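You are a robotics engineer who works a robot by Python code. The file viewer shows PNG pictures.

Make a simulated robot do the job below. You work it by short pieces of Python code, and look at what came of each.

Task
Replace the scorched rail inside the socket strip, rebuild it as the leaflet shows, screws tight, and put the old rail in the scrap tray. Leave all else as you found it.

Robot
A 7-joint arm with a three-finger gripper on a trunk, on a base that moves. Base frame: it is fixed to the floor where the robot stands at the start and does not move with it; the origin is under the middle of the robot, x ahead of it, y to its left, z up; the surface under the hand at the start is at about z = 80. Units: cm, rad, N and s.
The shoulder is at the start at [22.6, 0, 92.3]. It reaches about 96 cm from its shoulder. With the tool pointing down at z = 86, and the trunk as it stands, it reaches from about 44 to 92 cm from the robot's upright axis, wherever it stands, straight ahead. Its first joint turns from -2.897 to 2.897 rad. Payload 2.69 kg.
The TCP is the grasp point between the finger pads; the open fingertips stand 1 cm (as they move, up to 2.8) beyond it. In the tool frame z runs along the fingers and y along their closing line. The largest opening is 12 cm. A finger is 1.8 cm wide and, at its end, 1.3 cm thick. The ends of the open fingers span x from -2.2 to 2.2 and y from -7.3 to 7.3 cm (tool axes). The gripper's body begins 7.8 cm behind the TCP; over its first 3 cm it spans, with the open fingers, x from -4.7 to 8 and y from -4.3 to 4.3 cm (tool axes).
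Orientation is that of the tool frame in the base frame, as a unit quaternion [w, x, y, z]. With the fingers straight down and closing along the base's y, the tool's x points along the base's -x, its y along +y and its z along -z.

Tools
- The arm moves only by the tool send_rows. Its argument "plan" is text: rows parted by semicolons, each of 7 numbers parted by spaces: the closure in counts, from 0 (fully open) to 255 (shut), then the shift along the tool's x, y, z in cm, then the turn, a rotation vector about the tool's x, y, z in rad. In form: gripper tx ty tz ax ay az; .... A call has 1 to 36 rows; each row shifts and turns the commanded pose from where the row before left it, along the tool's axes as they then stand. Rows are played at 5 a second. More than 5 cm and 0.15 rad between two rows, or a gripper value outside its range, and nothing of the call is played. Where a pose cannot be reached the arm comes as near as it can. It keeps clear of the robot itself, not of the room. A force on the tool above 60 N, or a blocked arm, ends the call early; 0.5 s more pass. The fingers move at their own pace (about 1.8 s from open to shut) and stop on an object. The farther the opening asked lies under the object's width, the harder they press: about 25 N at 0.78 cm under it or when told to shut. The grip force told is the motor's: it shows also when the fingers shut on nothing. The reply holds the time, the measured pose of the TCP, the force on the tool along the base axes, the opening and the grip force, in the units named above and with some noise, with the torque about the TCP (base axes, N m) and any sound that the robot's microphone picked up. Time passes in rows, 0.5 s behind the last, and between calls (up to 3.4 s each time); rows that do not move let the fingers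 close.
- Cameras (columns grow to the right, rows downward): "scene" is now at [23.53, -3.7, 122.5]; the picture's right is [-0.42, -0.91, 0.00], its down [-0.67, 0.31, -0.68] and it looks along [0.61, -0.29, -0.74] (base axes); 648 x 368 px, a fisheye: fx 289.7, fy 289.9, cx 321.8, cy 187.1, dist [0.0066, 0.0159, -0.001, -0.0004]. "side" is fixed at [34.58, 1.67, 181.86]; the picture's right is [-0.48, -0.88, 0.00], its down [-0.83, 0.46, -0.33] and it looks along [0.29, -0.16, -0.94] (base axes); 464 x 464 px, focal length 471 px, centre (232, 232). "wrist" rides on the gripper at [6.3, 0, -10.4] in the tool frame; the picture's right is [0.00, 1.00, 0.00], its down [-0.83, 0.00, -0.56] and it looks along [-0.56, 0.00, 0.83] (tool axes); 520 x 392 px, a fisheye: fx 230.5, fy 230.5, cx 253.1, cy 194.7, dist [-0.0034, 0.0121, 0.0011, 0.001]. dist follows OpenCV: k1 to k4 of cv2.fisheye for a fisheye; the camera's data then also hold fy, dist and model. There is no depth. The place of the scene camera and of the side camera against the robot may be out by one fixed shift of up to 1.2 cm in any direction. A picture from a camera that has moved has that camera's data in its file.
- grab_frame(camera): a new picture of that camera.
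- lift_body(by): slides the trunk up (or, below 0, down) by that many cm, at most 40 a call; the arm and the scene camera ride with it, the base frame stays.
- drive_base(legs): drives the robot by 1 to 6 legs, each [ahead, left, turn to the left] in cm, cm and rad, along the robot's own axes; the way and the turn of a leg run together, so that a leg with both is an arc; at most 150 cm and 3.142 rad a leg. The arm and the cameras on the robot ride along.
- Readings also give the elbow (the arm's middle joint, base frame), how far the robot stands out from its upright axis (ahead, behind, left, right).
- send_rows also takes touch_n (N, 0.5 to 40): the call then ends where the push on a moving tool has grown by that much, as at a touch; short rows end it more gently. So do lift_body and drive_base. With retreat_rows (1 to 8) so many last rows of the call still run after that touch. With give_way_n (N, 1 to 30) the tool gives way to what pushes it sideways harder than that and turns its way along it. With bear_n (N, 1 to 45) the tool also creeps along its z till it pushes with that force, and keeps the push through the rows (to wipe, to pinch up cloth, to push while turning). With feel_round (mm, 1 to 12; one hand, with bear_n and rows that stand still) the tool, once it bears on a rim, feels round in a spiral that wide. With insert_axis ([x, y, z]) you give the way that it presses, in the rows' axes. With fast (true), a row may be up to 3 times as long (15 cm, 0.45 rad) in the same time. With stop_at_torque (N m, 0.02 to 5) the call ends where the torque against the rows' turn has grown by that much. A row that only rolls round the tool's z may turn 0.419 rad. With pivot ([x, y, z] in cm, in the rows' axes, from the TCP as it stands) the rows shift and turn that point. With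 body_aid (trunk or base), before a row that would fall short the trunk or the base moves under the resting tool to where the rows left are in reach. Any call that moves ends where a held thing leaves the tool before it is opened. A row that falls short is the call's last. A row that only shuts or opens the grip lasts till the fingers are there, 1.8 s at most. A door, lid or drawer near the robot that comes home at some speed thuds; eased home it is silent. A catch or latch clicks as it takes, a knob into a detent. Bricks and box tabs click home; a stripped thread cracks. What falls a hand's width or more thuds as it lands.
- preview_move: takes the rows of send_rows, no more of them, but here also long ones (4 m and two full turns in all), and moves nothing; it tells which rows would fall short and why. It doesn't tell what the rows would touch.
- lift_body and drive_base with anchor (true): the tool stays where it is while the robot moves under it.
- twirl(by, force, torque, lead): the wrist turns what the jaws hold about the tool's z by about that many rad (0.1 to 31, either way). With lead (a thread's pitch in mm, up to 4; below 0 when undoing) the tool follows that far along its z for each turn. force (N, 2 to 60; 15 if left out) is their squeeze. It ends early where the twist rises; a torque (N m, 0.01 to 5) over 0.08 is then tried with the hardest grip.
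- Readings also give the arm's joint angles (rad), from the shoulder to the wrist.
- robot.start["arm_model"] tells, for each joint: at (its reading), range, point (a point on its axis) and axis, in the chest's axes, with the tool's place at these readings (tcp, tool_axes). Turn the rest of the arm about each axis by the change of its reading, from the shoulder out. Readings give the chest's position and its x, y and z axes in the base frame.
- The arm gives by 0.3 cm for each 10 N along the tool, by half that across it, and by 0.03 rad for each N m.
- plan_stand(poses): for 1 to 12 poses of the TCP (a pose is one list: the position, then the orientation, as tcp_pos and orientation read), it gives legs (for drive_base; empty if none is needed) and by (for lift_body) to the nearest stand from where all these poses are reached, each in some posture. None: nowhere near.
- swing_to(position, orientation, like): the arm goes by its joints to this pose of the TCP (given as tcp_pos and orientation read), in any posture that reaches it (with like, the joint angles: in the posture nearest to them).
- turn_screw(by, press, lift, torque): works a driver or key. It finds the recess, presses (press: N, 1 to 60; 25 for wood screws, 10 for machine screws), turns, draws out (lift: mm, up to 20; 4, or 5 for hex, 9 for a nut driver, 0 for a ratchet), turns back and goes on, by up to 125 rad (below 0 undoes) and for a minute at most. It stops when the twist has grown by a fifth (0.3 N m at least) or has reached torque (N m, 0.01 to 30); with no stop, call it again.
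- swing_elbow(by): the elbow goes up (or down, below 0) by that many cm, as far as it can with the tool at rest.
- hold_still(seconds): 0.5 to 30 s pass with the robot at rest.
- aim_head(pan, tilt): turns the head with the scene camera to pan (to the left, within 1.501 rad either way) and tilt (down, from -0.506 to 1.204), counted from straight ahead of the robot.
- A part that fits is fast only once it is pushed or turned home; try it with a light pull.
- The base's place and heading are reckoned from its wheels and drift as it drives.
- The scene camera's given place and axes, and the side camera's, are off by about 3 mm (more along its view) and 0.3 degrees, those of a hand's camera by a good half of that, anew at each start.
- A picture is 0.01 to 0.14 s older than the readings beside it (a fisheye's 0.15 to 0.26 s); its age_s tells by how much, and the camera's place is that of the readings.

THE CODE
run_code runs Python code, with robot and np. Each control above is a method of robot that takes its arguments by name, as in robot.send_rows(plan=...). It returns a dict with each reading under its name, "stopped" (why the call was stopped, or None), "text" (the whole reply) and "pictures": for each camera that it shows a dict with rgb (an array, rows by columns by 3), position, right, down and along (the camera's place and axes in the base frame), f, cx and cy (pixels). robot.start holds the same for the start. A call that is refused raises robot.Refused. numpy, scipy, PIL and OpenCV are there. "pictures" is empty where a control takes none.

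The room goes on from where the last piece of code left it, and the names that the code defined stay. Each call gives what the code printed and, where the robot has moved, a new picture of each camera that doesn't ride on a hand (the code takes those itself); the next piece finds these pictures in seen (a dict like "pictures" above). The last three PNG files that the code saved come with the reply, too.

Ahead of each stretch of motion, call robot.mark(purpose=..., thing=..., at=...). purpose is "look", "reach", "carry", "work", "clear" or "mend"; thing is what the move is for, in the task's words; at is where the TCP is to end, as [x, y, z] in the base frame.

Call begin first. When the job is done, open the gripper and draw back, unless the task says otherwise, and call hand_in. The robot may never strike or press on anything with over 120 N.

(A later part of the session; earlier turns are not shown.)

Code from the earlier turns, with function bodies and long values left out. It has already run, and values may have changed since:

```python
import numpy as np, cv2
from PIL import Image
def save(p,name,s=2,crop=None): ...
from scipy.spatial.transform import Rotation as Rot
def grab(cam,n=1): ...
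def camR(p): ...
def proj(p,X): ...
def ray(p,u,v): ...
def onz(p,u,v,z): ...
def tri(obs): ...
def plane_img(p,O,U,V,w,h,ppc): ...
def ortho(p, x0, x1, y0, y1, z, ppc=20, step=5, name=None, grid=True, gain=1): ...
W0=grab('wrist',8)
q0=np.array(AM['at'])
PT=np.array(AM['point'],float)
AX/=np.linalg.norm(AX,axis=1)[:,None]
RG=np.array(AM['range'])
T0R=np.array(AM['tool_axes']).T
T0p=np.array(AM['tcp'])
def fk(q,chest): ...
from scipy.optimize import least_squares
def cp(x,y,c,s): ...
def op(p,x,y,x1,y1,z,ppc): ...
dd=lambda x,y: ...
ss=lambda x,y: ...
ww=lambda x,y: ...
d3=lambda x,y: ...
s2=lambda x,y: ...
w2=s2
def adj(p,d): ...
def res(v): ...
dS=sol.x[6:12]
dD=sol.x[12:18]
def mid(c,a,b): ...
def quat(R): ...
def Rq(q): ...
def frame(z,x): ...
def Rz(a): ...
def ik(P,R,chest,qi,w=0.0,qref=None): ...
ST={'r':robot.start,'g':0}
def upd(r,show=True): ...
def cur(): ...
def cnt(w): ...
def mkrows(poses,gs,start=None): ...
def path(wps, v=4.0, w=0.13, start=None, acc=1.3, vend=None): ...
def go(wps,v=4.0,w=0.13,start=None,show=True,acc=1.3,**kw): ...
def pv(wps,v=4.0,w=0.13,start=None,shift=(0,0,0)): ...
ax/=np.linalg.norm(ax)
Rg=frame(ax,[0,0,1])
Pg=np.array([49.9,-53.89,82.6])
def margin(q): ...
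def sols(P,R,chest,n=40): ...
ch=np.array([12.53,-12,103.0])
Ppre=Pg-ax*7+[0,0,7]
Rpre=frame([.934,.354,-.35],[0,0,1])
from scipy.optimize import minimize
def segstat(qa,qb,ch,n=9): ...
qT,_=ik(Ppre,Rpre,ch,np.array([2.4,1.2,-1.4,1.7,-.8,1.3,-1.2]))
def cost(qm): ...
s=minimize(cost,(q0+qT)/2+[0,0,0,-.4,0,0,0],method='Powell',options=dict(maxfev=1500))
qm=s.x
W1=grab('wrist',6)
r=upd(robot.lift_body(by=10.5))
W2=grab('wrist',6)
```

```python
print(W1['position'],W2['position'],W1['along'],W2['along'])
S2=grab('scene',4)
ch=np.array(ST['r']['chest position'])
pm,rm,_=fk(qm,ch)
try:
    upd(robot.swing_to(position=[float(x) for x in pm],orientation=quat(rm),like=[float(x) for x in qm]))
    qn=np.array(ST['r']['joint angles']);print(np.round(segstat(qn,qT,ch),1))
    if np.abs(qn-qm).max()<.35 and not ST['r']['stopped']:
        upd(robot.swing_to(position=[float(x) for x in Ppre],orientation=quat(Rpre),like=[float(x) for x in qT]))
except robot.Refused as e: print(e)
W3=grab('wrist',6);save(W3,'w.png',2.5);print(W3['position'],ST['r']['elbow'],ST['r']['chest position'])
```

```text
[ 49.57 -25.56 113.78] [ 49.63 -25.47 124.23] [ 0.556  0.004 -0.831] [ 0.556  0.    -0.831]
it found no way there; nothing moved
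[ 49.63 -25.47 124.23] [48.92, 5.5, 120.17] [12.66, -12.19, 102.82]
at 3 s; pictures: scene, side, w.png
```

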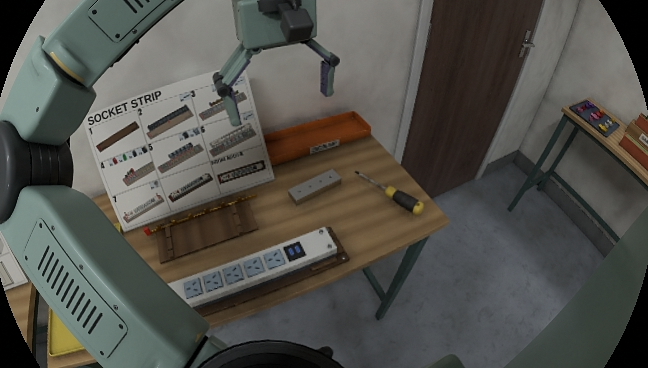

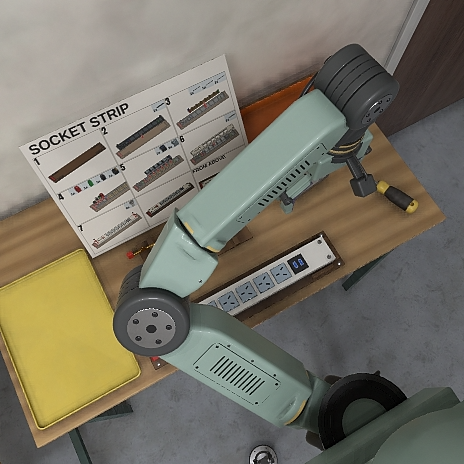

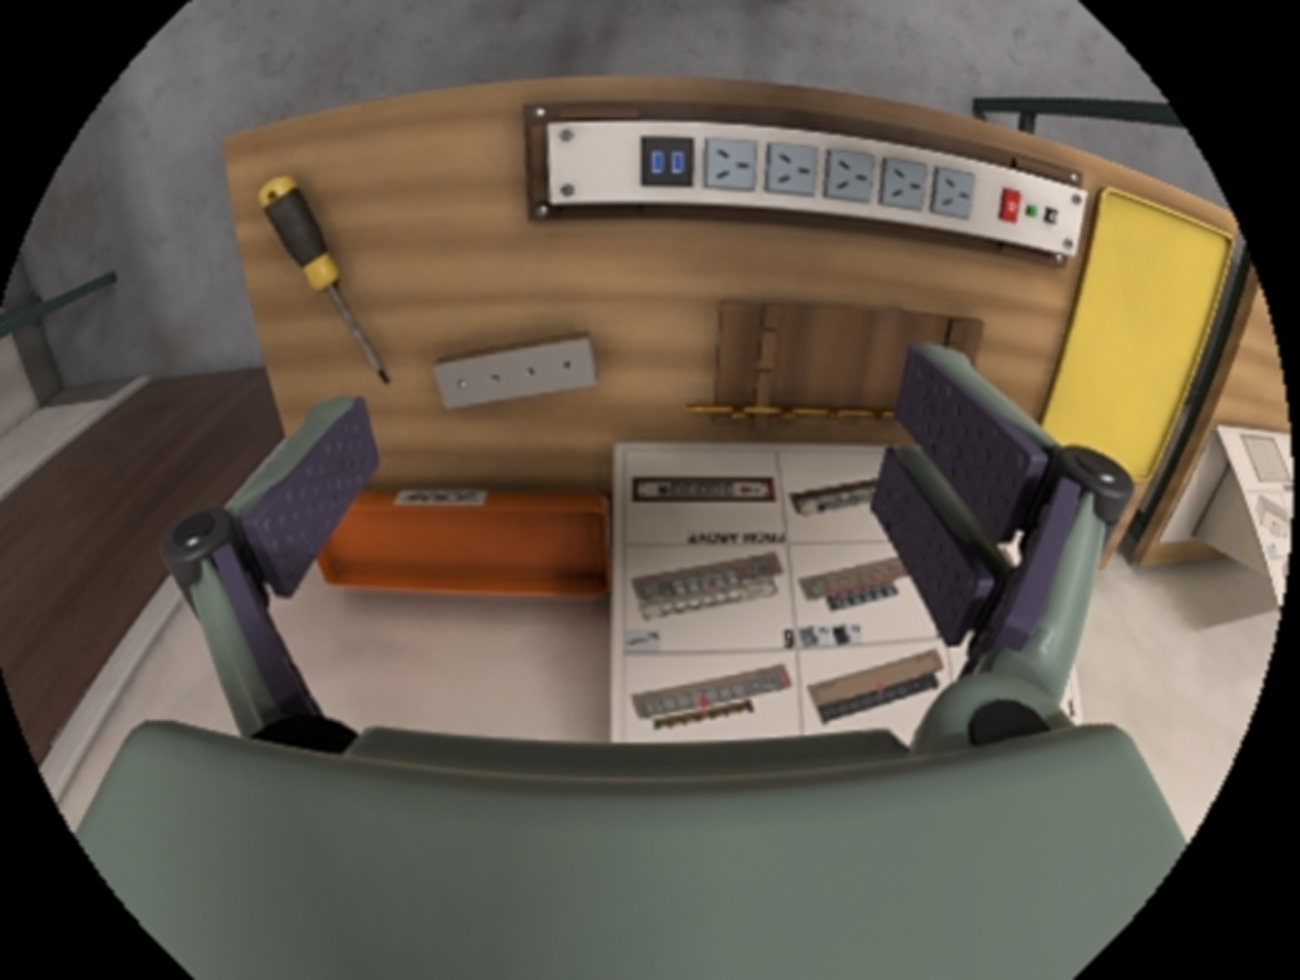

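```python
def fkb(Q,chest):
    # batch fk
    n=len(Q);R=np.tile(np.eye(3),(n,1,1));t=np.zeros((n,3));pts=[]
    for i in range(7):
        pts.append(R@PT[i]+t+chest)
        Ri=Rot.from_rotvec(AX[i]*(Q[:,i]-q0[i])[:,None]).as_matrix()
        t=t+np.einsum('nij,nj->ni',R,PT[i]-Ri@PT[i]);R=R@Ri
    return R@T0p+t+chest,R@T0R,np.stack(pts,1)
def opt_path(qa,qb,ch,n=16,rmin=36,zmin=None,init=None):
    def unpack(v): return np.vstack([qa,v.reshape(-1,7),qb])
    def f(v):
        Q=unpack(v);P,R,pts=fkb(Q,ch);E=pts[:,3];Wr=pts[:,5]
        tb=np.hypot(np.maximum(44-E[:,0],0),np.maximum(E[:,2]-80,0))
        rad=np.hypot(P[:,0]-ch[0]-10,P[:,1]-ch[1])
        r=[np.diff(P,axis=0).ravel(),.5*np.diff(Wr,axis=0).ravel(),14*np.diff(Q,axis=0).ravel(),20*np.diff(Q,2,axis=0).ravel(),3*np.maximum(0,17-tb),3*np.maximum(0,rmin-rad),100*np.maximum(0,.12-np.minimum(Q-RG[:,0],RG[:,1]-Q))[1:-1].ravel()]
        if zmin is not None: r.append(5*np.maximum(0,zmin-P[:,2]))
        return np.concatenate(r)
    v0=(np.linspace(qa,qb,n) if init is None else init)[1:-1].ravel()
    s=least_squares(f,v0,max_nfev=60);return unpack(s.x)
qn=np.array(ST['r']['joint angles'])
Q=opt_path(qn,qT,ch,zmin=89)
P,R,pts=fkb(Q,ch)
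for i in range(len(Q)): print(Q[i].round(2),'tcp',P[i].round(0),'z',R[i][:,2].round(1),'elbow',pts[i,3].round(0))
wps=[(P[i],R[i]) for i in range(1,len(Q)-1)]+[(Ppre,Rpre)]
pv(wps,v=4.6,w=.14)
pv(wps+[(Pg-ax*5,Rg),(Pg,Rg),(Pg-ax*10,Rg)],v=4.6,w=.14)
```

```text
[-0.69  2.02  0.92  1.82  0.92  2.01  1.71] tcp [ 56. -25. 114.] z [-0.  0. -1.] elbow [ 49.   6. 120.]
[-0.55  1.84  0.82  1.73  0.78  1.9   1.51] tcp [ 54. -31. 116.] z [-0.3 -0.3 -0.9] elbow [ 53.   4. 115.]
[-0.36  1.67  0.72  1.63  0.66  1.88  1.32] tcp [ 51. -35. 119.] z [-0.5 -0.4 -0.7] elbow [ 57.  -2. 109.]
[-0.14  1.53  0.6   1.53  0.55  1.89  1.13] tcp [ 49. -37. 122.] z [-0.8 -0.4 -0.5] elbow [ 59.  -9. 104.]
[0.12 1.41 0.44 1.44 0.45 1.89 0.93] tcp [ 47. -39. 126.] z [-1.  -0.2 -0.2] elbow [ 58. -18. 100.]
[0.39 1.34 0.26 1.35 0.34 1.89 0.74] tcp [ 46. -39. 128.] z [-1.   0.1  0. ] elbow [ 55. -27.  98.]
[0.67 1.31 0.06 1.28 0.24 1.89 0.55] tcp [ 46. -40. 130.] z [-0.9  0.4  0.2] elbow [ 51. -34.  97.]
[ 0.95  1.29 -0.15  1.25  0.12  1.89  0.36] tcp [ 46. -40. 130.] z [-0.6  0.7  0.3] elbow [ 44. -41.  96.]
[ 1.22  1.25 -0.35  1.28  0.01  1.89  0.16] tcp [ 46. -41. 127.] z [-0.3  0.9  0.3] elbow [ 36. -45.  95.]
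[ 1.45  1.21 -0.52  1.34 -0.11  1.87 -0.03] tcp [ 47. -43. 122.] z [-0.1  1.   0.2] elbow [ 29. -46.  93.]
[ 1.65  1.18 -0.69  1.4  -0.22  1.82 -0.22] tcp [ 47. -45. 117.] z [0.2 1.  0.2] elbow [ 22. -47.  92.]
[ 1.84  1.17 -0.84  1.47 -0.34  1.75 -0.42] tcp [ 47. -47. 112.] z [0.4 0.9 0.1] elbow [ 16. -46.  91.]
[ 2.01  1.17 -0.98  1.53 -0.45  1.66 -0.61] tcp [ 47. -49. 107.] z [ 0.6  0.8 -0. ] elbow [ 11. -44.  90.]
[ 2.16  1.17 -1.12  1.6  -0.57  1.54 -0.8 ] tcp [ 46. -52. 101.] z [ 0.7  0.7 -0.1] elbow [  6. -42.  90.]
[ 2.29  1.18 -1.25  1.66 -0.68  1.41 -1.  ] tcp [ 45. -54.  95.] z [ 0.8  0.5 -0.2] elbow [  3. -40.  90.]
[ 2.41  1.2  -1.37  1.71 -0.8   1.26 -1.19] tcp [ 43. -57.  90.] z [ 0.9  0.3 -0.3] elbow [ -0. -37.  90.]
37 rows: every row is in reach
43 rows: every row is in reach
at 3 s; pictures: scene, side
```

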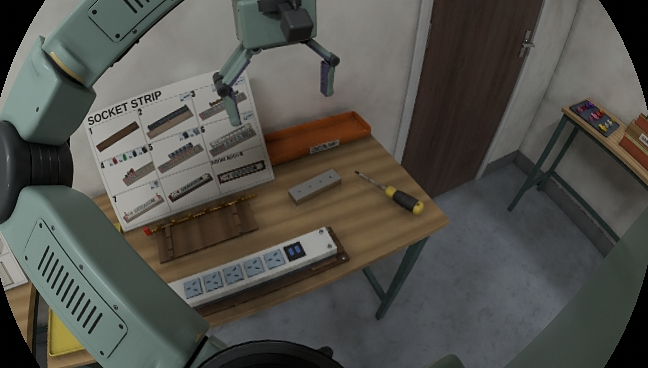

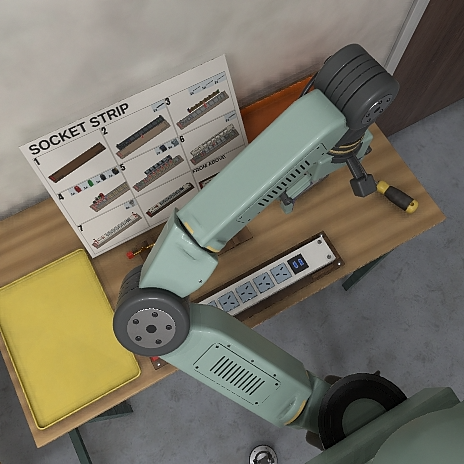

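```python
g1=cnt(6.0)
wps=[(P[i],R[i],g1*i/15) for i in range(1,len(Q)-1)]+[(Ppre,Rpre,g1)]
print(len(path(wps,4.8,.146)[0]))
r=go(wps,v=4.8,w=.146)
print(r['elbow'],r['chest position'],Ppre,quat(Rpre))
W3=grab('wrist',6);save(W3,'w.png',2.5);print(W3['position'])
```

```text
36
t 11.0 tcp [43.4, -56.57, 90.03] q [-0.106, 0.802, 0.146, 0.569] F [0.3, -0.4, -0.2] T [0.01, 0.01, 0.01] w 5.99 gf 0.1 stop: None
    joint angles: [2.007, 0.705, -0.59, 1.709, -1.346, 1.787, -0.904]
    joints allow a turn about the tool's z of: [1.396, -2.094]
[13.6, -36.2, 77.26] [12.64, -12.2, 102.83] [ 43.365 -56.367  90.004] [-0.10421768160223834, 0.8023419627989054, 0.14694943311147854, 0.5690271642739645]
[ 36.19 -59.39  99.36]
at 11 s; pictures: scene, side, w.png
```

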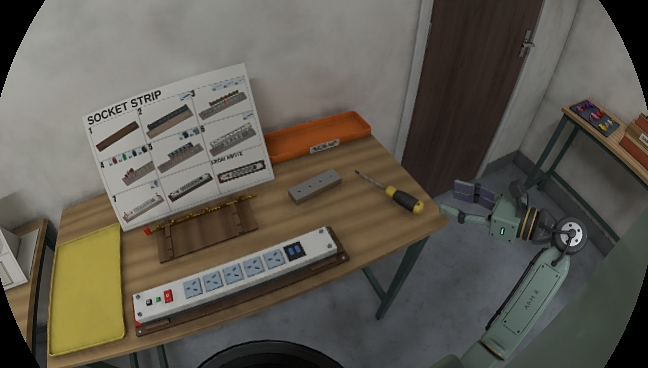

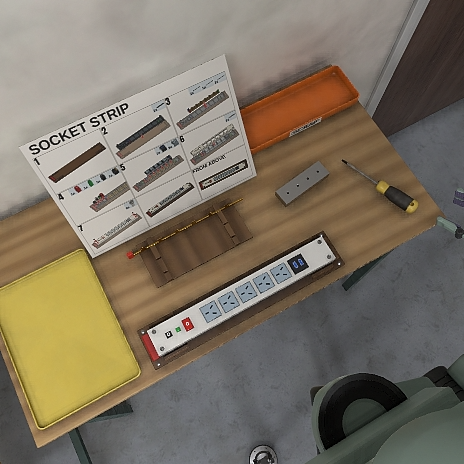

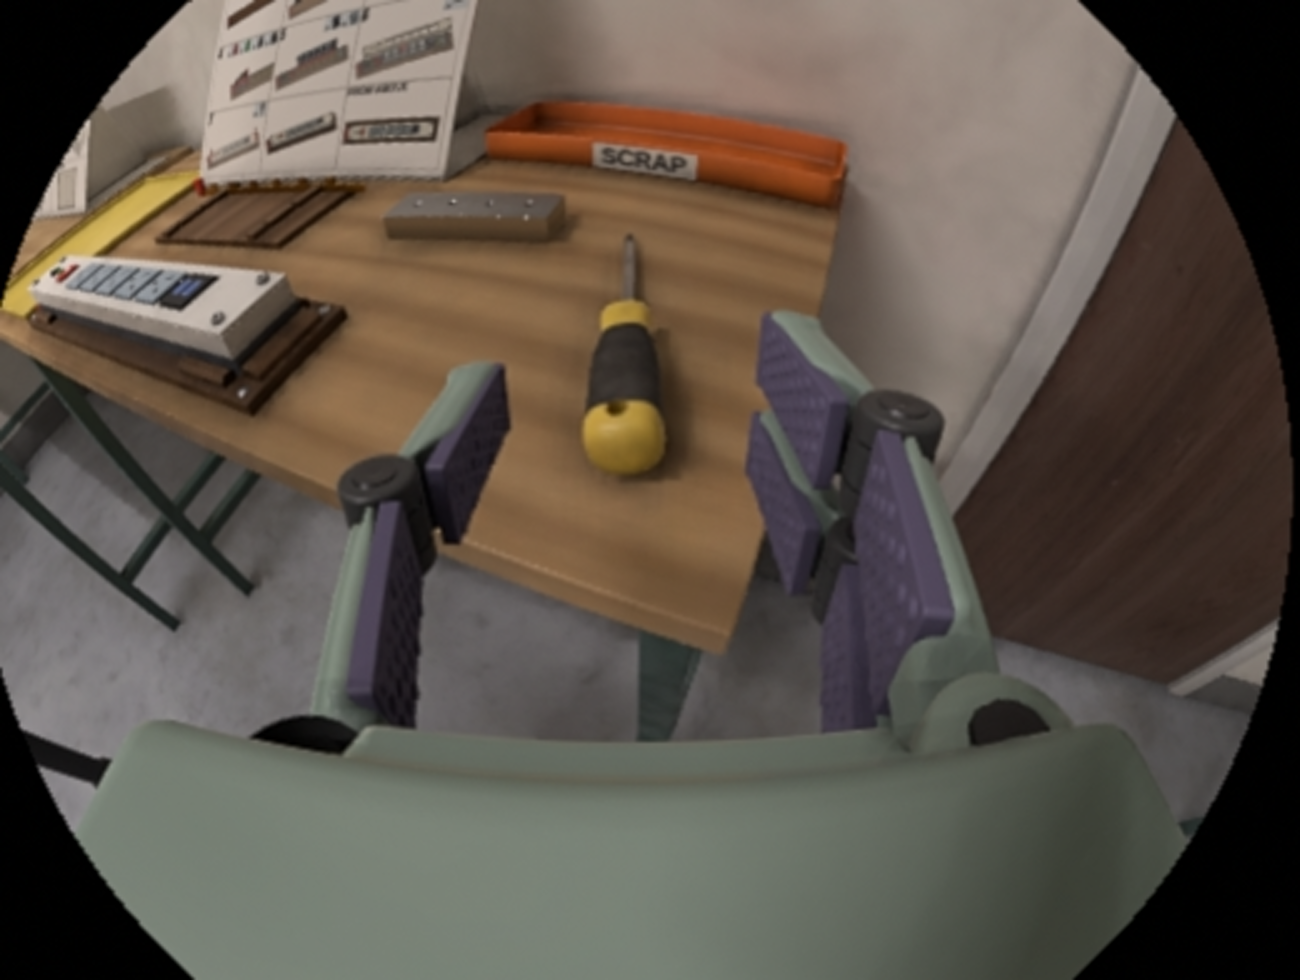

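```python
S3=grab('scene',8);D3=grab('side',8)
save(W3,'a.png',6,(120,80,390,290))
save(W2,'b.png',7,(70,30,270,180))
save(S3,'c.png',8,(380,150,560,270))
```

```text
at 11 s; pictures: a.png, b.png, c.png
```

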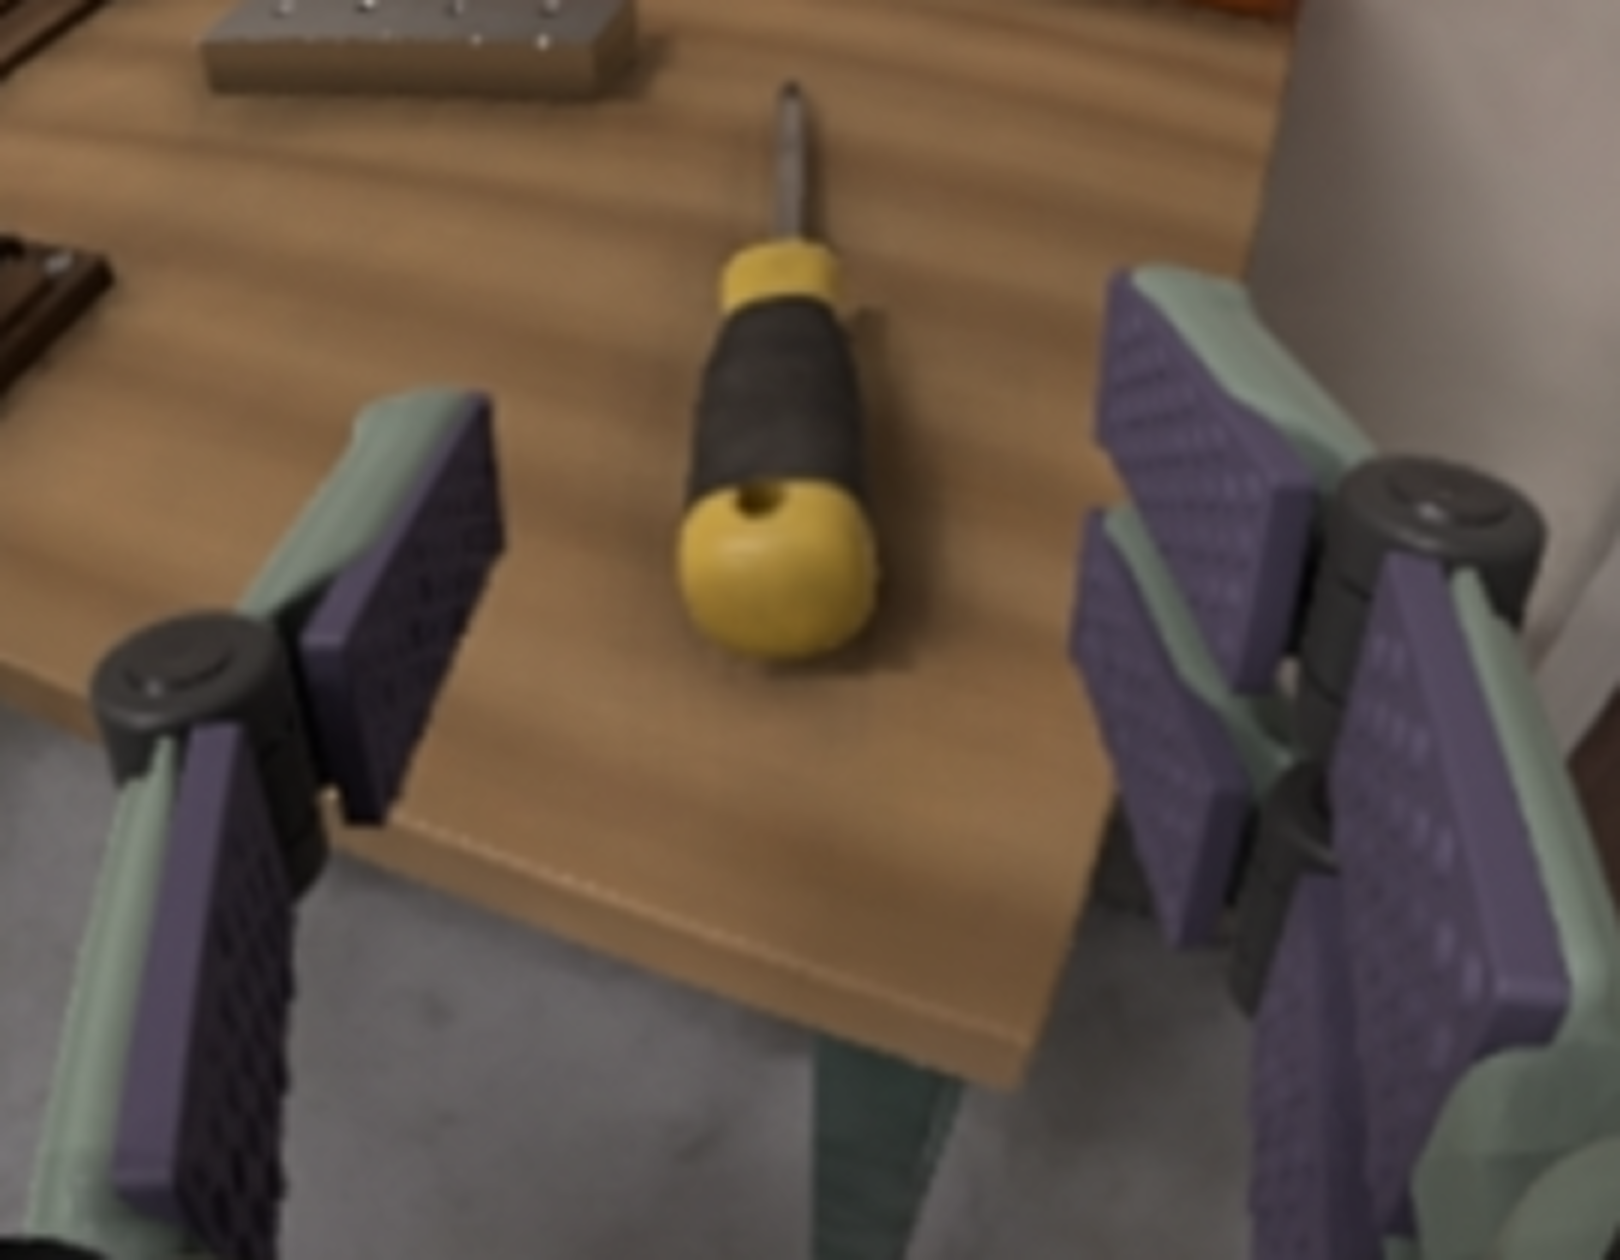

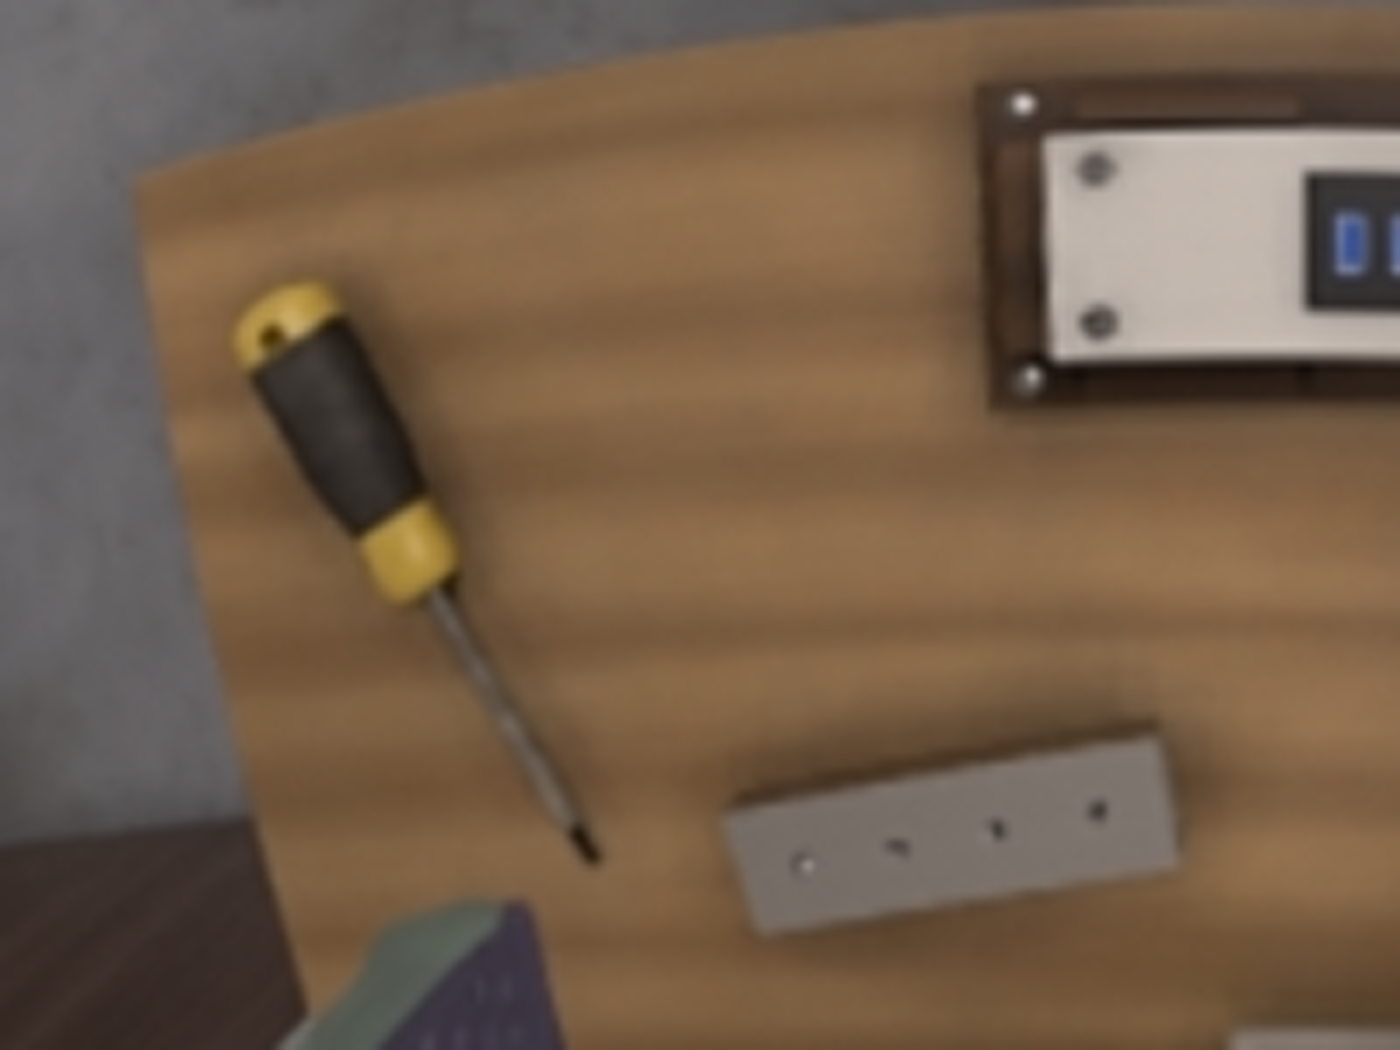

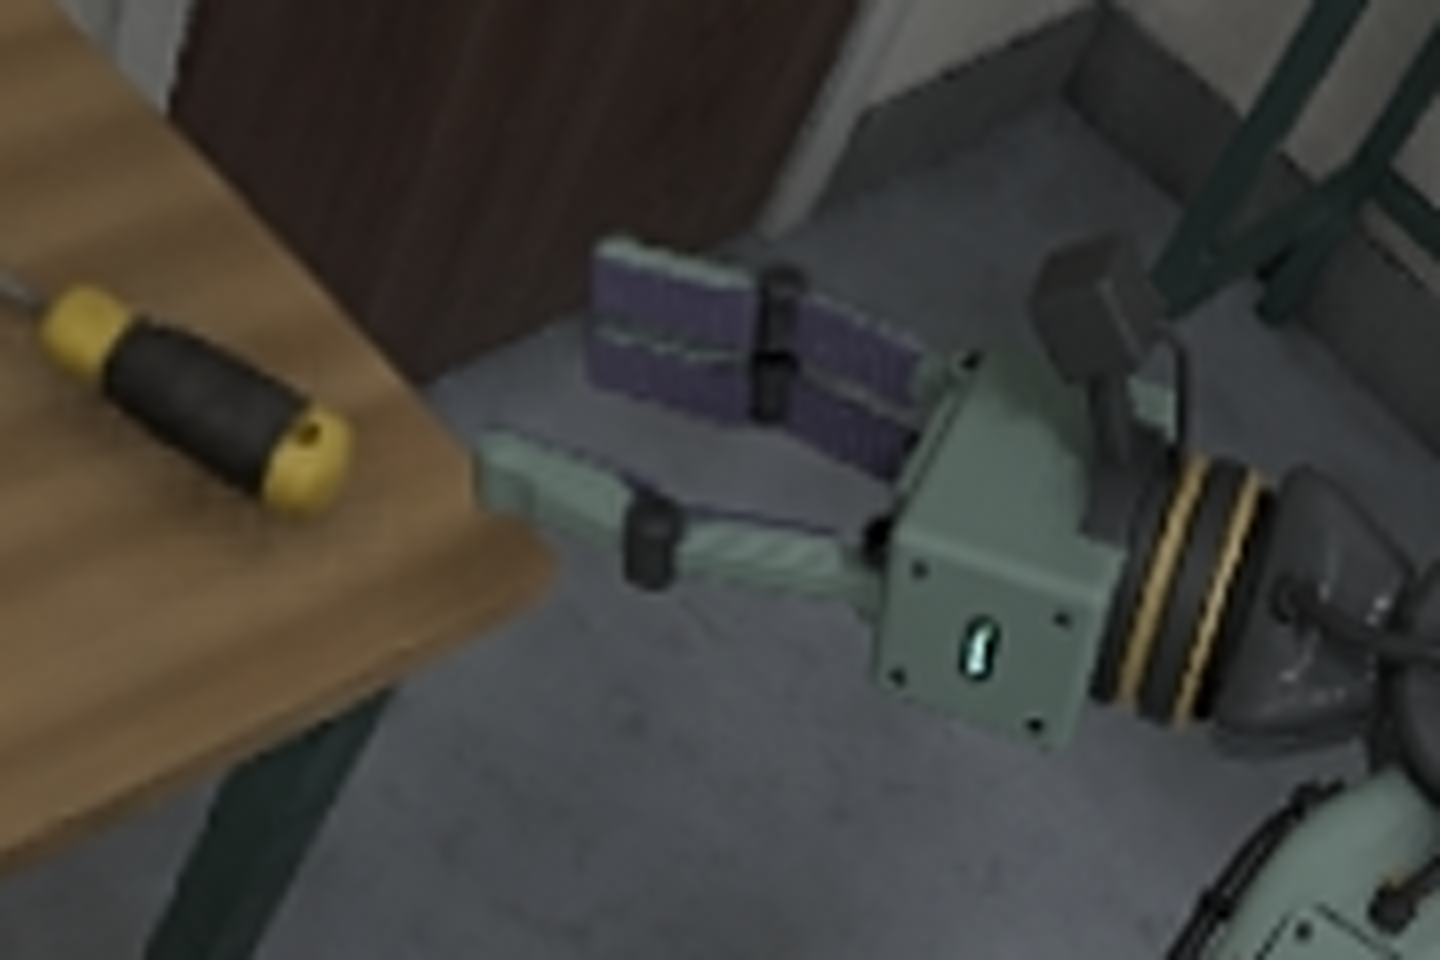

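```python
TC=dict(W3);TC.update(position=np.array([6.3,0,-10.4]),right=np.array([0,1.,0]),down=np.array([-.8306,0,-.5568]),along=np.array([-.5568,0,.8306]))
a6=lambda x,y:cp(x,y,(120,80),6); b7=lambda x,y:cp(x,y,(70,30),7)
def ony(p,u,v,y):
    d=ray(p,u,v);o=np.array(p['position']);return o+d*(y-o[1])/d[1]
for y,L in ((-3,[(489,398),(506,548),(340,645),(383,822)]),(3,[(1111,272),(1095,440),(1278,490),(1238,692),(1088,512),(1069,652),(1216,793),(1174,947)])):
    for c in L: print(y,ony(TC,*a6(*c),y))
for y,L in ((-6,[(363,398),(380,462),(256,520),(286,597)]),(6,[(908,348),(895,415),(1030,457),(1003,540),(886,450),(871,508),(980,578),(949,643)])):
    for c in L: print(y,ony(TC,*w2(*c),y))
print('corner',tri([(W2,*b7(133,187)),(W3,*a6(1030,1043))]))
print('tip',tri([(W2,*b7(597,862)),(W3,*a6(791,83))]))
print('hole',tri([(W2,*b7(271,336)),(W3,*a6(760,498))]))
print('h4',tri([(W2,*b7(804,864)),(W3,*w2(530,203))]))
print('h1',tri([(W2,*b7(1098,810)),(W3,*w2(418,204))]))
print('sA',tri([(W2,*b7(1095,168)),(W3,*w2(218,316))]))
print('sB',tri([(W2,*b7(1098,322)),(W3,*w2(263,277))]))
print('jA',tri([(W2,*b7(1023,104)),(W3,*w2(242,393))]))
for nm,e in {'rear':((b7(250,375),b7(345,316)),(a6(684,530),a6(872,530))),'front':((b7(360,540),b7(428,494)),(a6(724,322),a6(840,318)))}.items():
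    ms=[mid(c,*x) for c,x in zip((W2,W3),e)]
    X,r=tri([(c,*m[0]) for c,m in zip((W2,W3),ms)])
    print(nm,X,r,[2*np.sin(m[1])*np.linalg.norm(X-c['position']) for c,m in zip((W2,W3),ms)])
```

```text
-3 [ 1.474 -3.     1.852]
-3 [-0.175 -3.     1.865]
-3 [ 1.727 -3.    -3.044]
-3 [ 0.179 -3.    -2.961]
3 [2.57  3.    2.444]
3 [0.772 3.    2.442]
3 [ 2.734  3.    -2.813]
3 [ 1.183  3.    -2.783]
3 [-0.038  3.     2.411]
3 [-1.852  3.     2.539]
3 [ 0.297  3.    -2.773]
3 [-1.384  3.    -2.641]
-6 [ 1.422 -6.     0.442]
-6 [-0.29  -6.     0.515]
-6 [ 1.523 -6.    -4.201]
-6 [-0.056 -6.    -4.314]
6 [2.499 6.    0.746]
6 [0.873 6.    0.683]
6 [ 2.617  6.    -4.077]
6 [ 1.126  6.    -4.213]
6 [-0.077  6.     0.714]
6 [-1.767  6.     0.703]
6 [ 0.173  6.    -4.074]
6 [-1.484  6.    -4.098]
corner (array([ 44.536, -59.718,  80.459]), [array([-0.1,  0.1]), array([-0.3,  0.2])])
tip (array([ 67.833, -46.723,  81.161]), [array([-0.5,  0.6]), array([-0.9,  0.7])])
hole (array([ 50.239, -53.108,  83.779]), [array([-0.5,  0.7]), array([-1.4,  1.1])])
h4 (array([ 67.661, -39.522,  82.548]), [array([-0.8,  1. ]), array([-1.1,  0.9])])
h1 (array([ 66.219, -30.798,  82.512]), [array([-0.6,  0.9]), array([-0.9,  0.7])])
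sA (array([ 48.836, -29.96 ,  85.049]), [array([-0.4,  1. ]), array([-1.1,  0.8])])
sB (array([ 52.569, -29.978,  85.031]), [array([-0.5,  0.9]), array([-1. ,  0.7])])
jA (array([ 46.923, -32.124,  81.472]), [array([-0.3,  0.8]), array([-0.9,  0.6])])
rear [ 50.728 -53.146  82.528] [array([-0.7,  1. ]), array([-1.8,  1.4])] [np.float64(3.141766496634994), np.float64(3.1309463857127056)]
front [ 56.263 -50.968  82.292] [array([-0.9,  1.2]), array([-2. ,  1.5])] [np.float64(2.348928402164974), np.float64(2.29349377280731)]
at 11 s; pictures: none, as the robot has not moved
```

```python
def gray(im): return im.astype(np.float32)@np.array([.33,.34,.33],np.float32)
def patch(p,X,U,V,hw,hh,ppc):
    a,b=np.meshgrid(np.arange(-int(hw*ppc),int(hw*ppc)+1)/ppc,np.arange(-int(hh*ppc),int(hh*ppc)+1)/ppc)
    uv=proj(p,np.array(X)+a[...,None]*np.array(U)+b[...,None]*np.array(V)).astype(np.float32)
    return cv2.remap(p['rgb'].astype(np.float32),uv[...,0],uv[...,1],cv2.INTER_CUBIC)
def match(ref,tgt,X,U,V,hw,hh,srch=.8,ppc=20,Xt=None):
    Xt=X if Xt is None else Xt
    a=gray(patch(ref,X,U,V,hw,hh,ppc));b=gray(patch(tgt,Xt,U,V,hw+srch,hh+srch,ppc))
    m=cv2.matchTemplate(b,a,cv2.TM_CCOEFF_NORMED);j,i=np.unravel_index(m.argmax(),m.shape)
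    if not(0<i<m.shape[1]-1 and 0<j<m.shape[0]-1): return None,0
    di=.5*(m[j,i-1]-m[j,i+1])/(m[j,i-1]-2*m[j,i]+m[j,i+1]);dj=.5*(m[j-1,i]-m[j+1,i])/(m[j-1,i]-2*m[j,i]+m[j+1,i])
    return np.array(Xt)+np.array(U)*(i+di-(m.shape[1]-1)/2)/ppc+np.array(V)*(j+dj-(m.shape[0]-1)/2)/ppc,m.max()
D3c=adj(D3,dD);S3c=adj(S3,dS)
# leaflet plane
cs={'BL':((92,258.5),(123,231.5)),'BR':((258,176),(275,181)),'TL':((18.3,146),(81,117)),'TR':((224.3,54),(246,63))}
LC={k:tri([(D3c,*a),(S3c,*b)]) for k,(a,b) in cs.items()};print(LC)
LO=LC['TL'][0];LU=np.array([0,-1.,0]);LV=(LC['BL'][0]-LO+LC['BR'][0]-LC['TR'][0])/2;LV[1]=0;LH=np.linalg.norm(LV);LV/=LH;print(LH,LV)
Image.fromarray(plane_img(D3c,LO,LU,LV,42,LH,36)).save('a.png')
Image.fromarray(np.vstack([ortho(c,44,74,-50,15,84.6,20,5,gain=1.2)[300:] for c in (W0,W1,W2,W3)])).save('b.png')
```

```text
{'BL': (array([74.34 , 15.229, 80.476]), [array([-0.1,  0.2]), array([ 0.1, -0.1])]), 'BR': (array([ 74.361, -27.246,  79.82 ]), [array([-0.9,  0.8]), array([ 0.8, -0.7])]), 'TL': (array([ 89.644,  15.184, 106.552]), [array([-0.4,  0.6]), array([ 0.4, -0.4])]), 'TR': (array([ 90.054, -27.391, 106.049]), [array([ 0.5, -0.4]), array([-0.4,  0.2])])}
30.39977802884259 [-0.51  0.   -0.86]
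at 11 s; pictures: a.png, b.png
```

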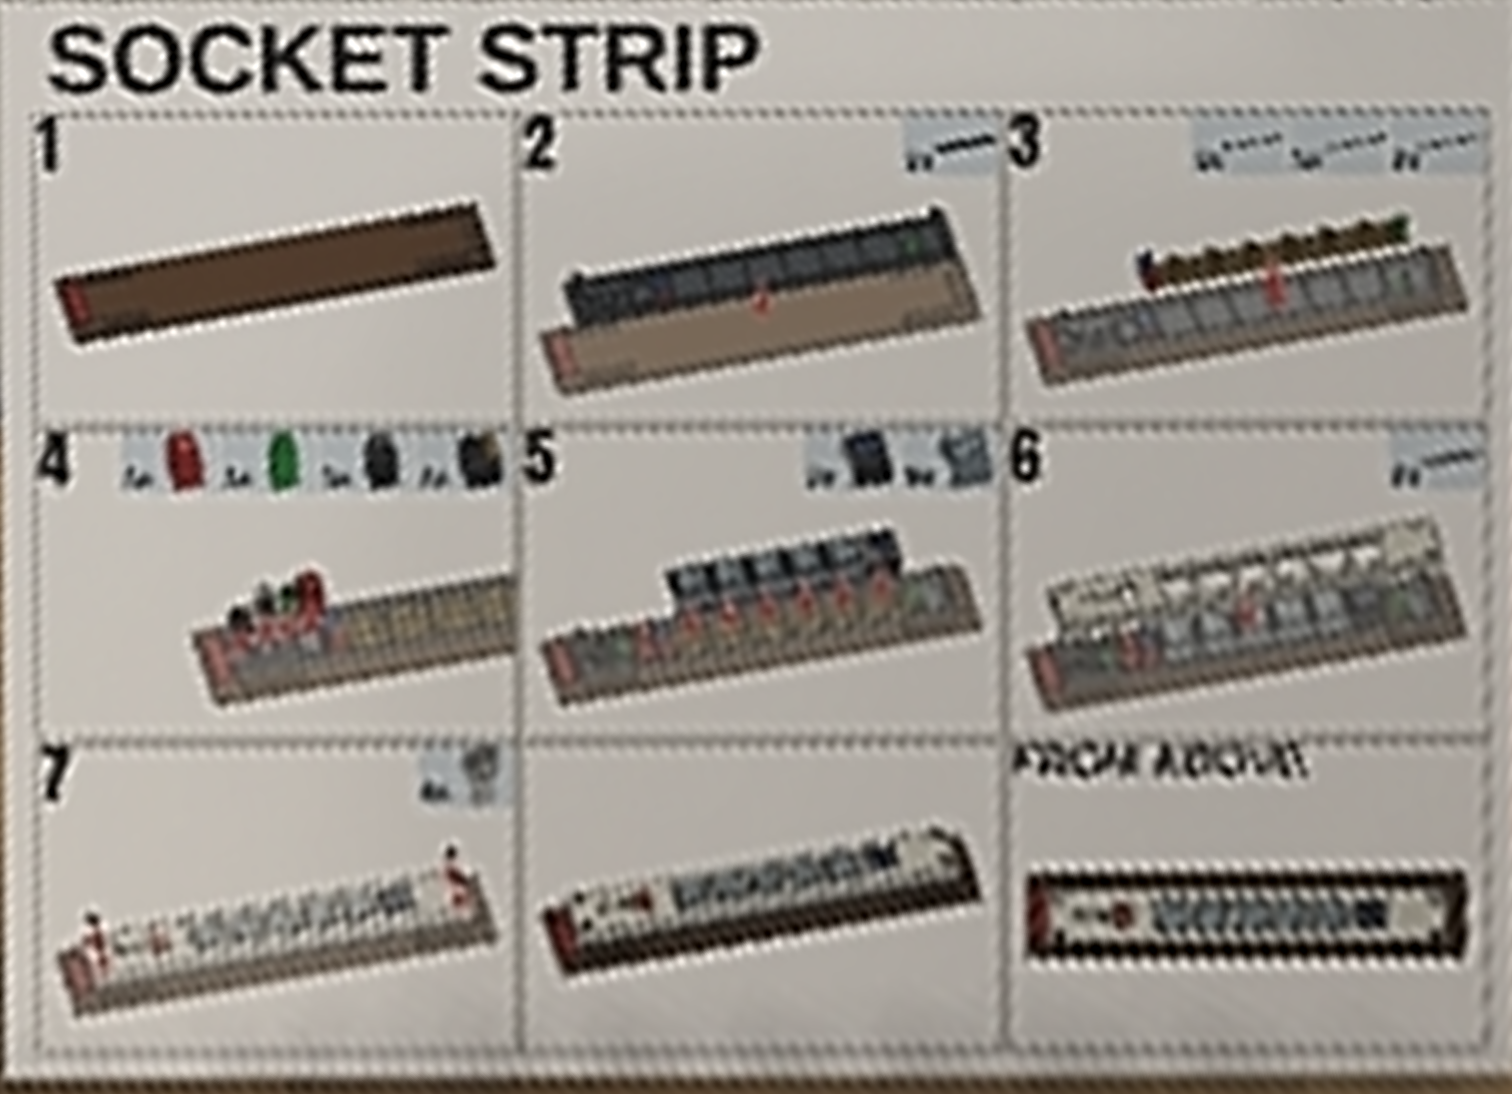

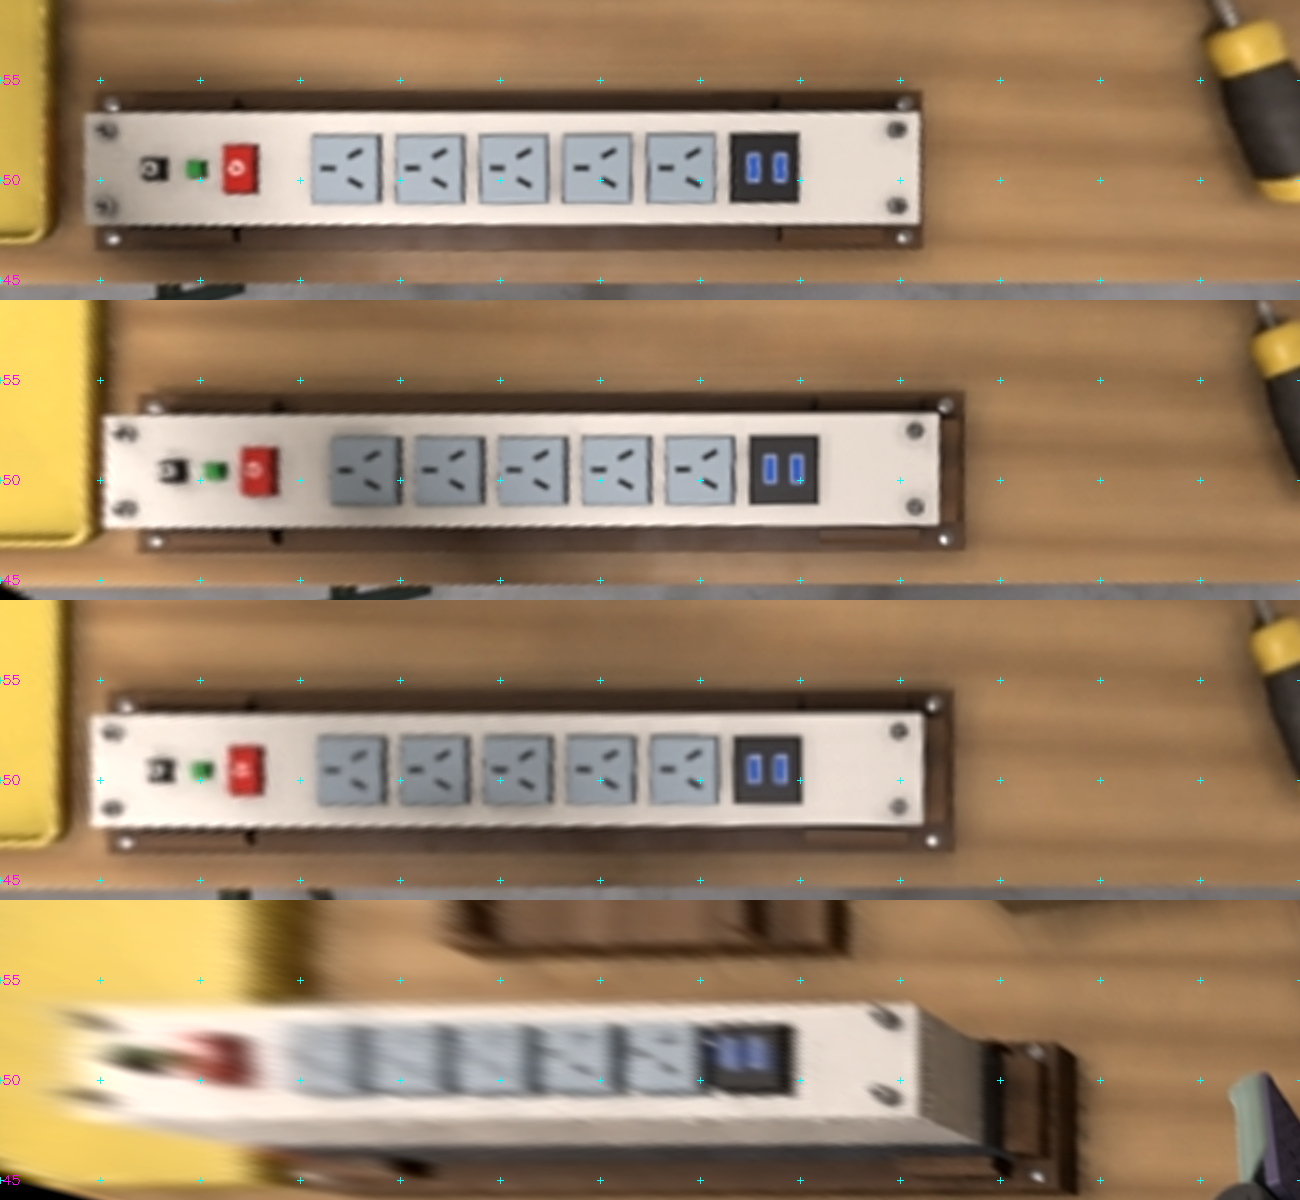

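```python
W4=grab('wrist',8)
print(W4['position'],W3['position'],W4['age_s'],W3['age_s'],W4['along'],W3['along'])
def shift(a,b,box):
    A=gray(a['rgb'])[box[1]:box[3],box[0]:box[2]];B=gray(b['rgb'])[box[1]:box[3],box[0]:box[2]]
    M=np.eye(2,3,dtype=np.float32);cv2.findTransformECC(A,B,M,cv2.MOTION_TRANSLATION);return M[:,2]
print(shift(W3,W4,(220,85,280,195)),shift(W3,W4,(20,90,140,170)))
r=robot.hold_still(seconds=0.5);upd(r)
W5=grab('wrist',8);print(W5['position'],W5['along'],shift(W4,W5,(220,85,280,195)),shift(W4,W5,(20,90,140,170)))
```

```text
[ 36.19 -59.39  99.36] [ 36.19 -59.39  99.36] 0.241 0.241 [ 0.559  0.217 -0.8  ] [ 0.559  0.217 -0.8  ]
[-0.     0.002] [0.002 0.   ]
t 11.5 tcp [43.4, -56.58, 90.02] q [-0.106, 0.802, 0.146, 0.569] F [0.2, -0.4, -0.3] T [-0.02, 0.01, -0.02] w 5.99 gf 0.1 stop: None
    mean force: [-0.15, -0.23, 0.12]
    joint angles: [2.007, 0.703, -0.59, 1.709, -1.346, 1.785, -0.904]
[ 36.18 -59.39  99.34] [ 0.56   0.217 -0.799] [-0.539 -1.286] [-0.762 -0.961]
at 11 s; pictures: scene, side
```

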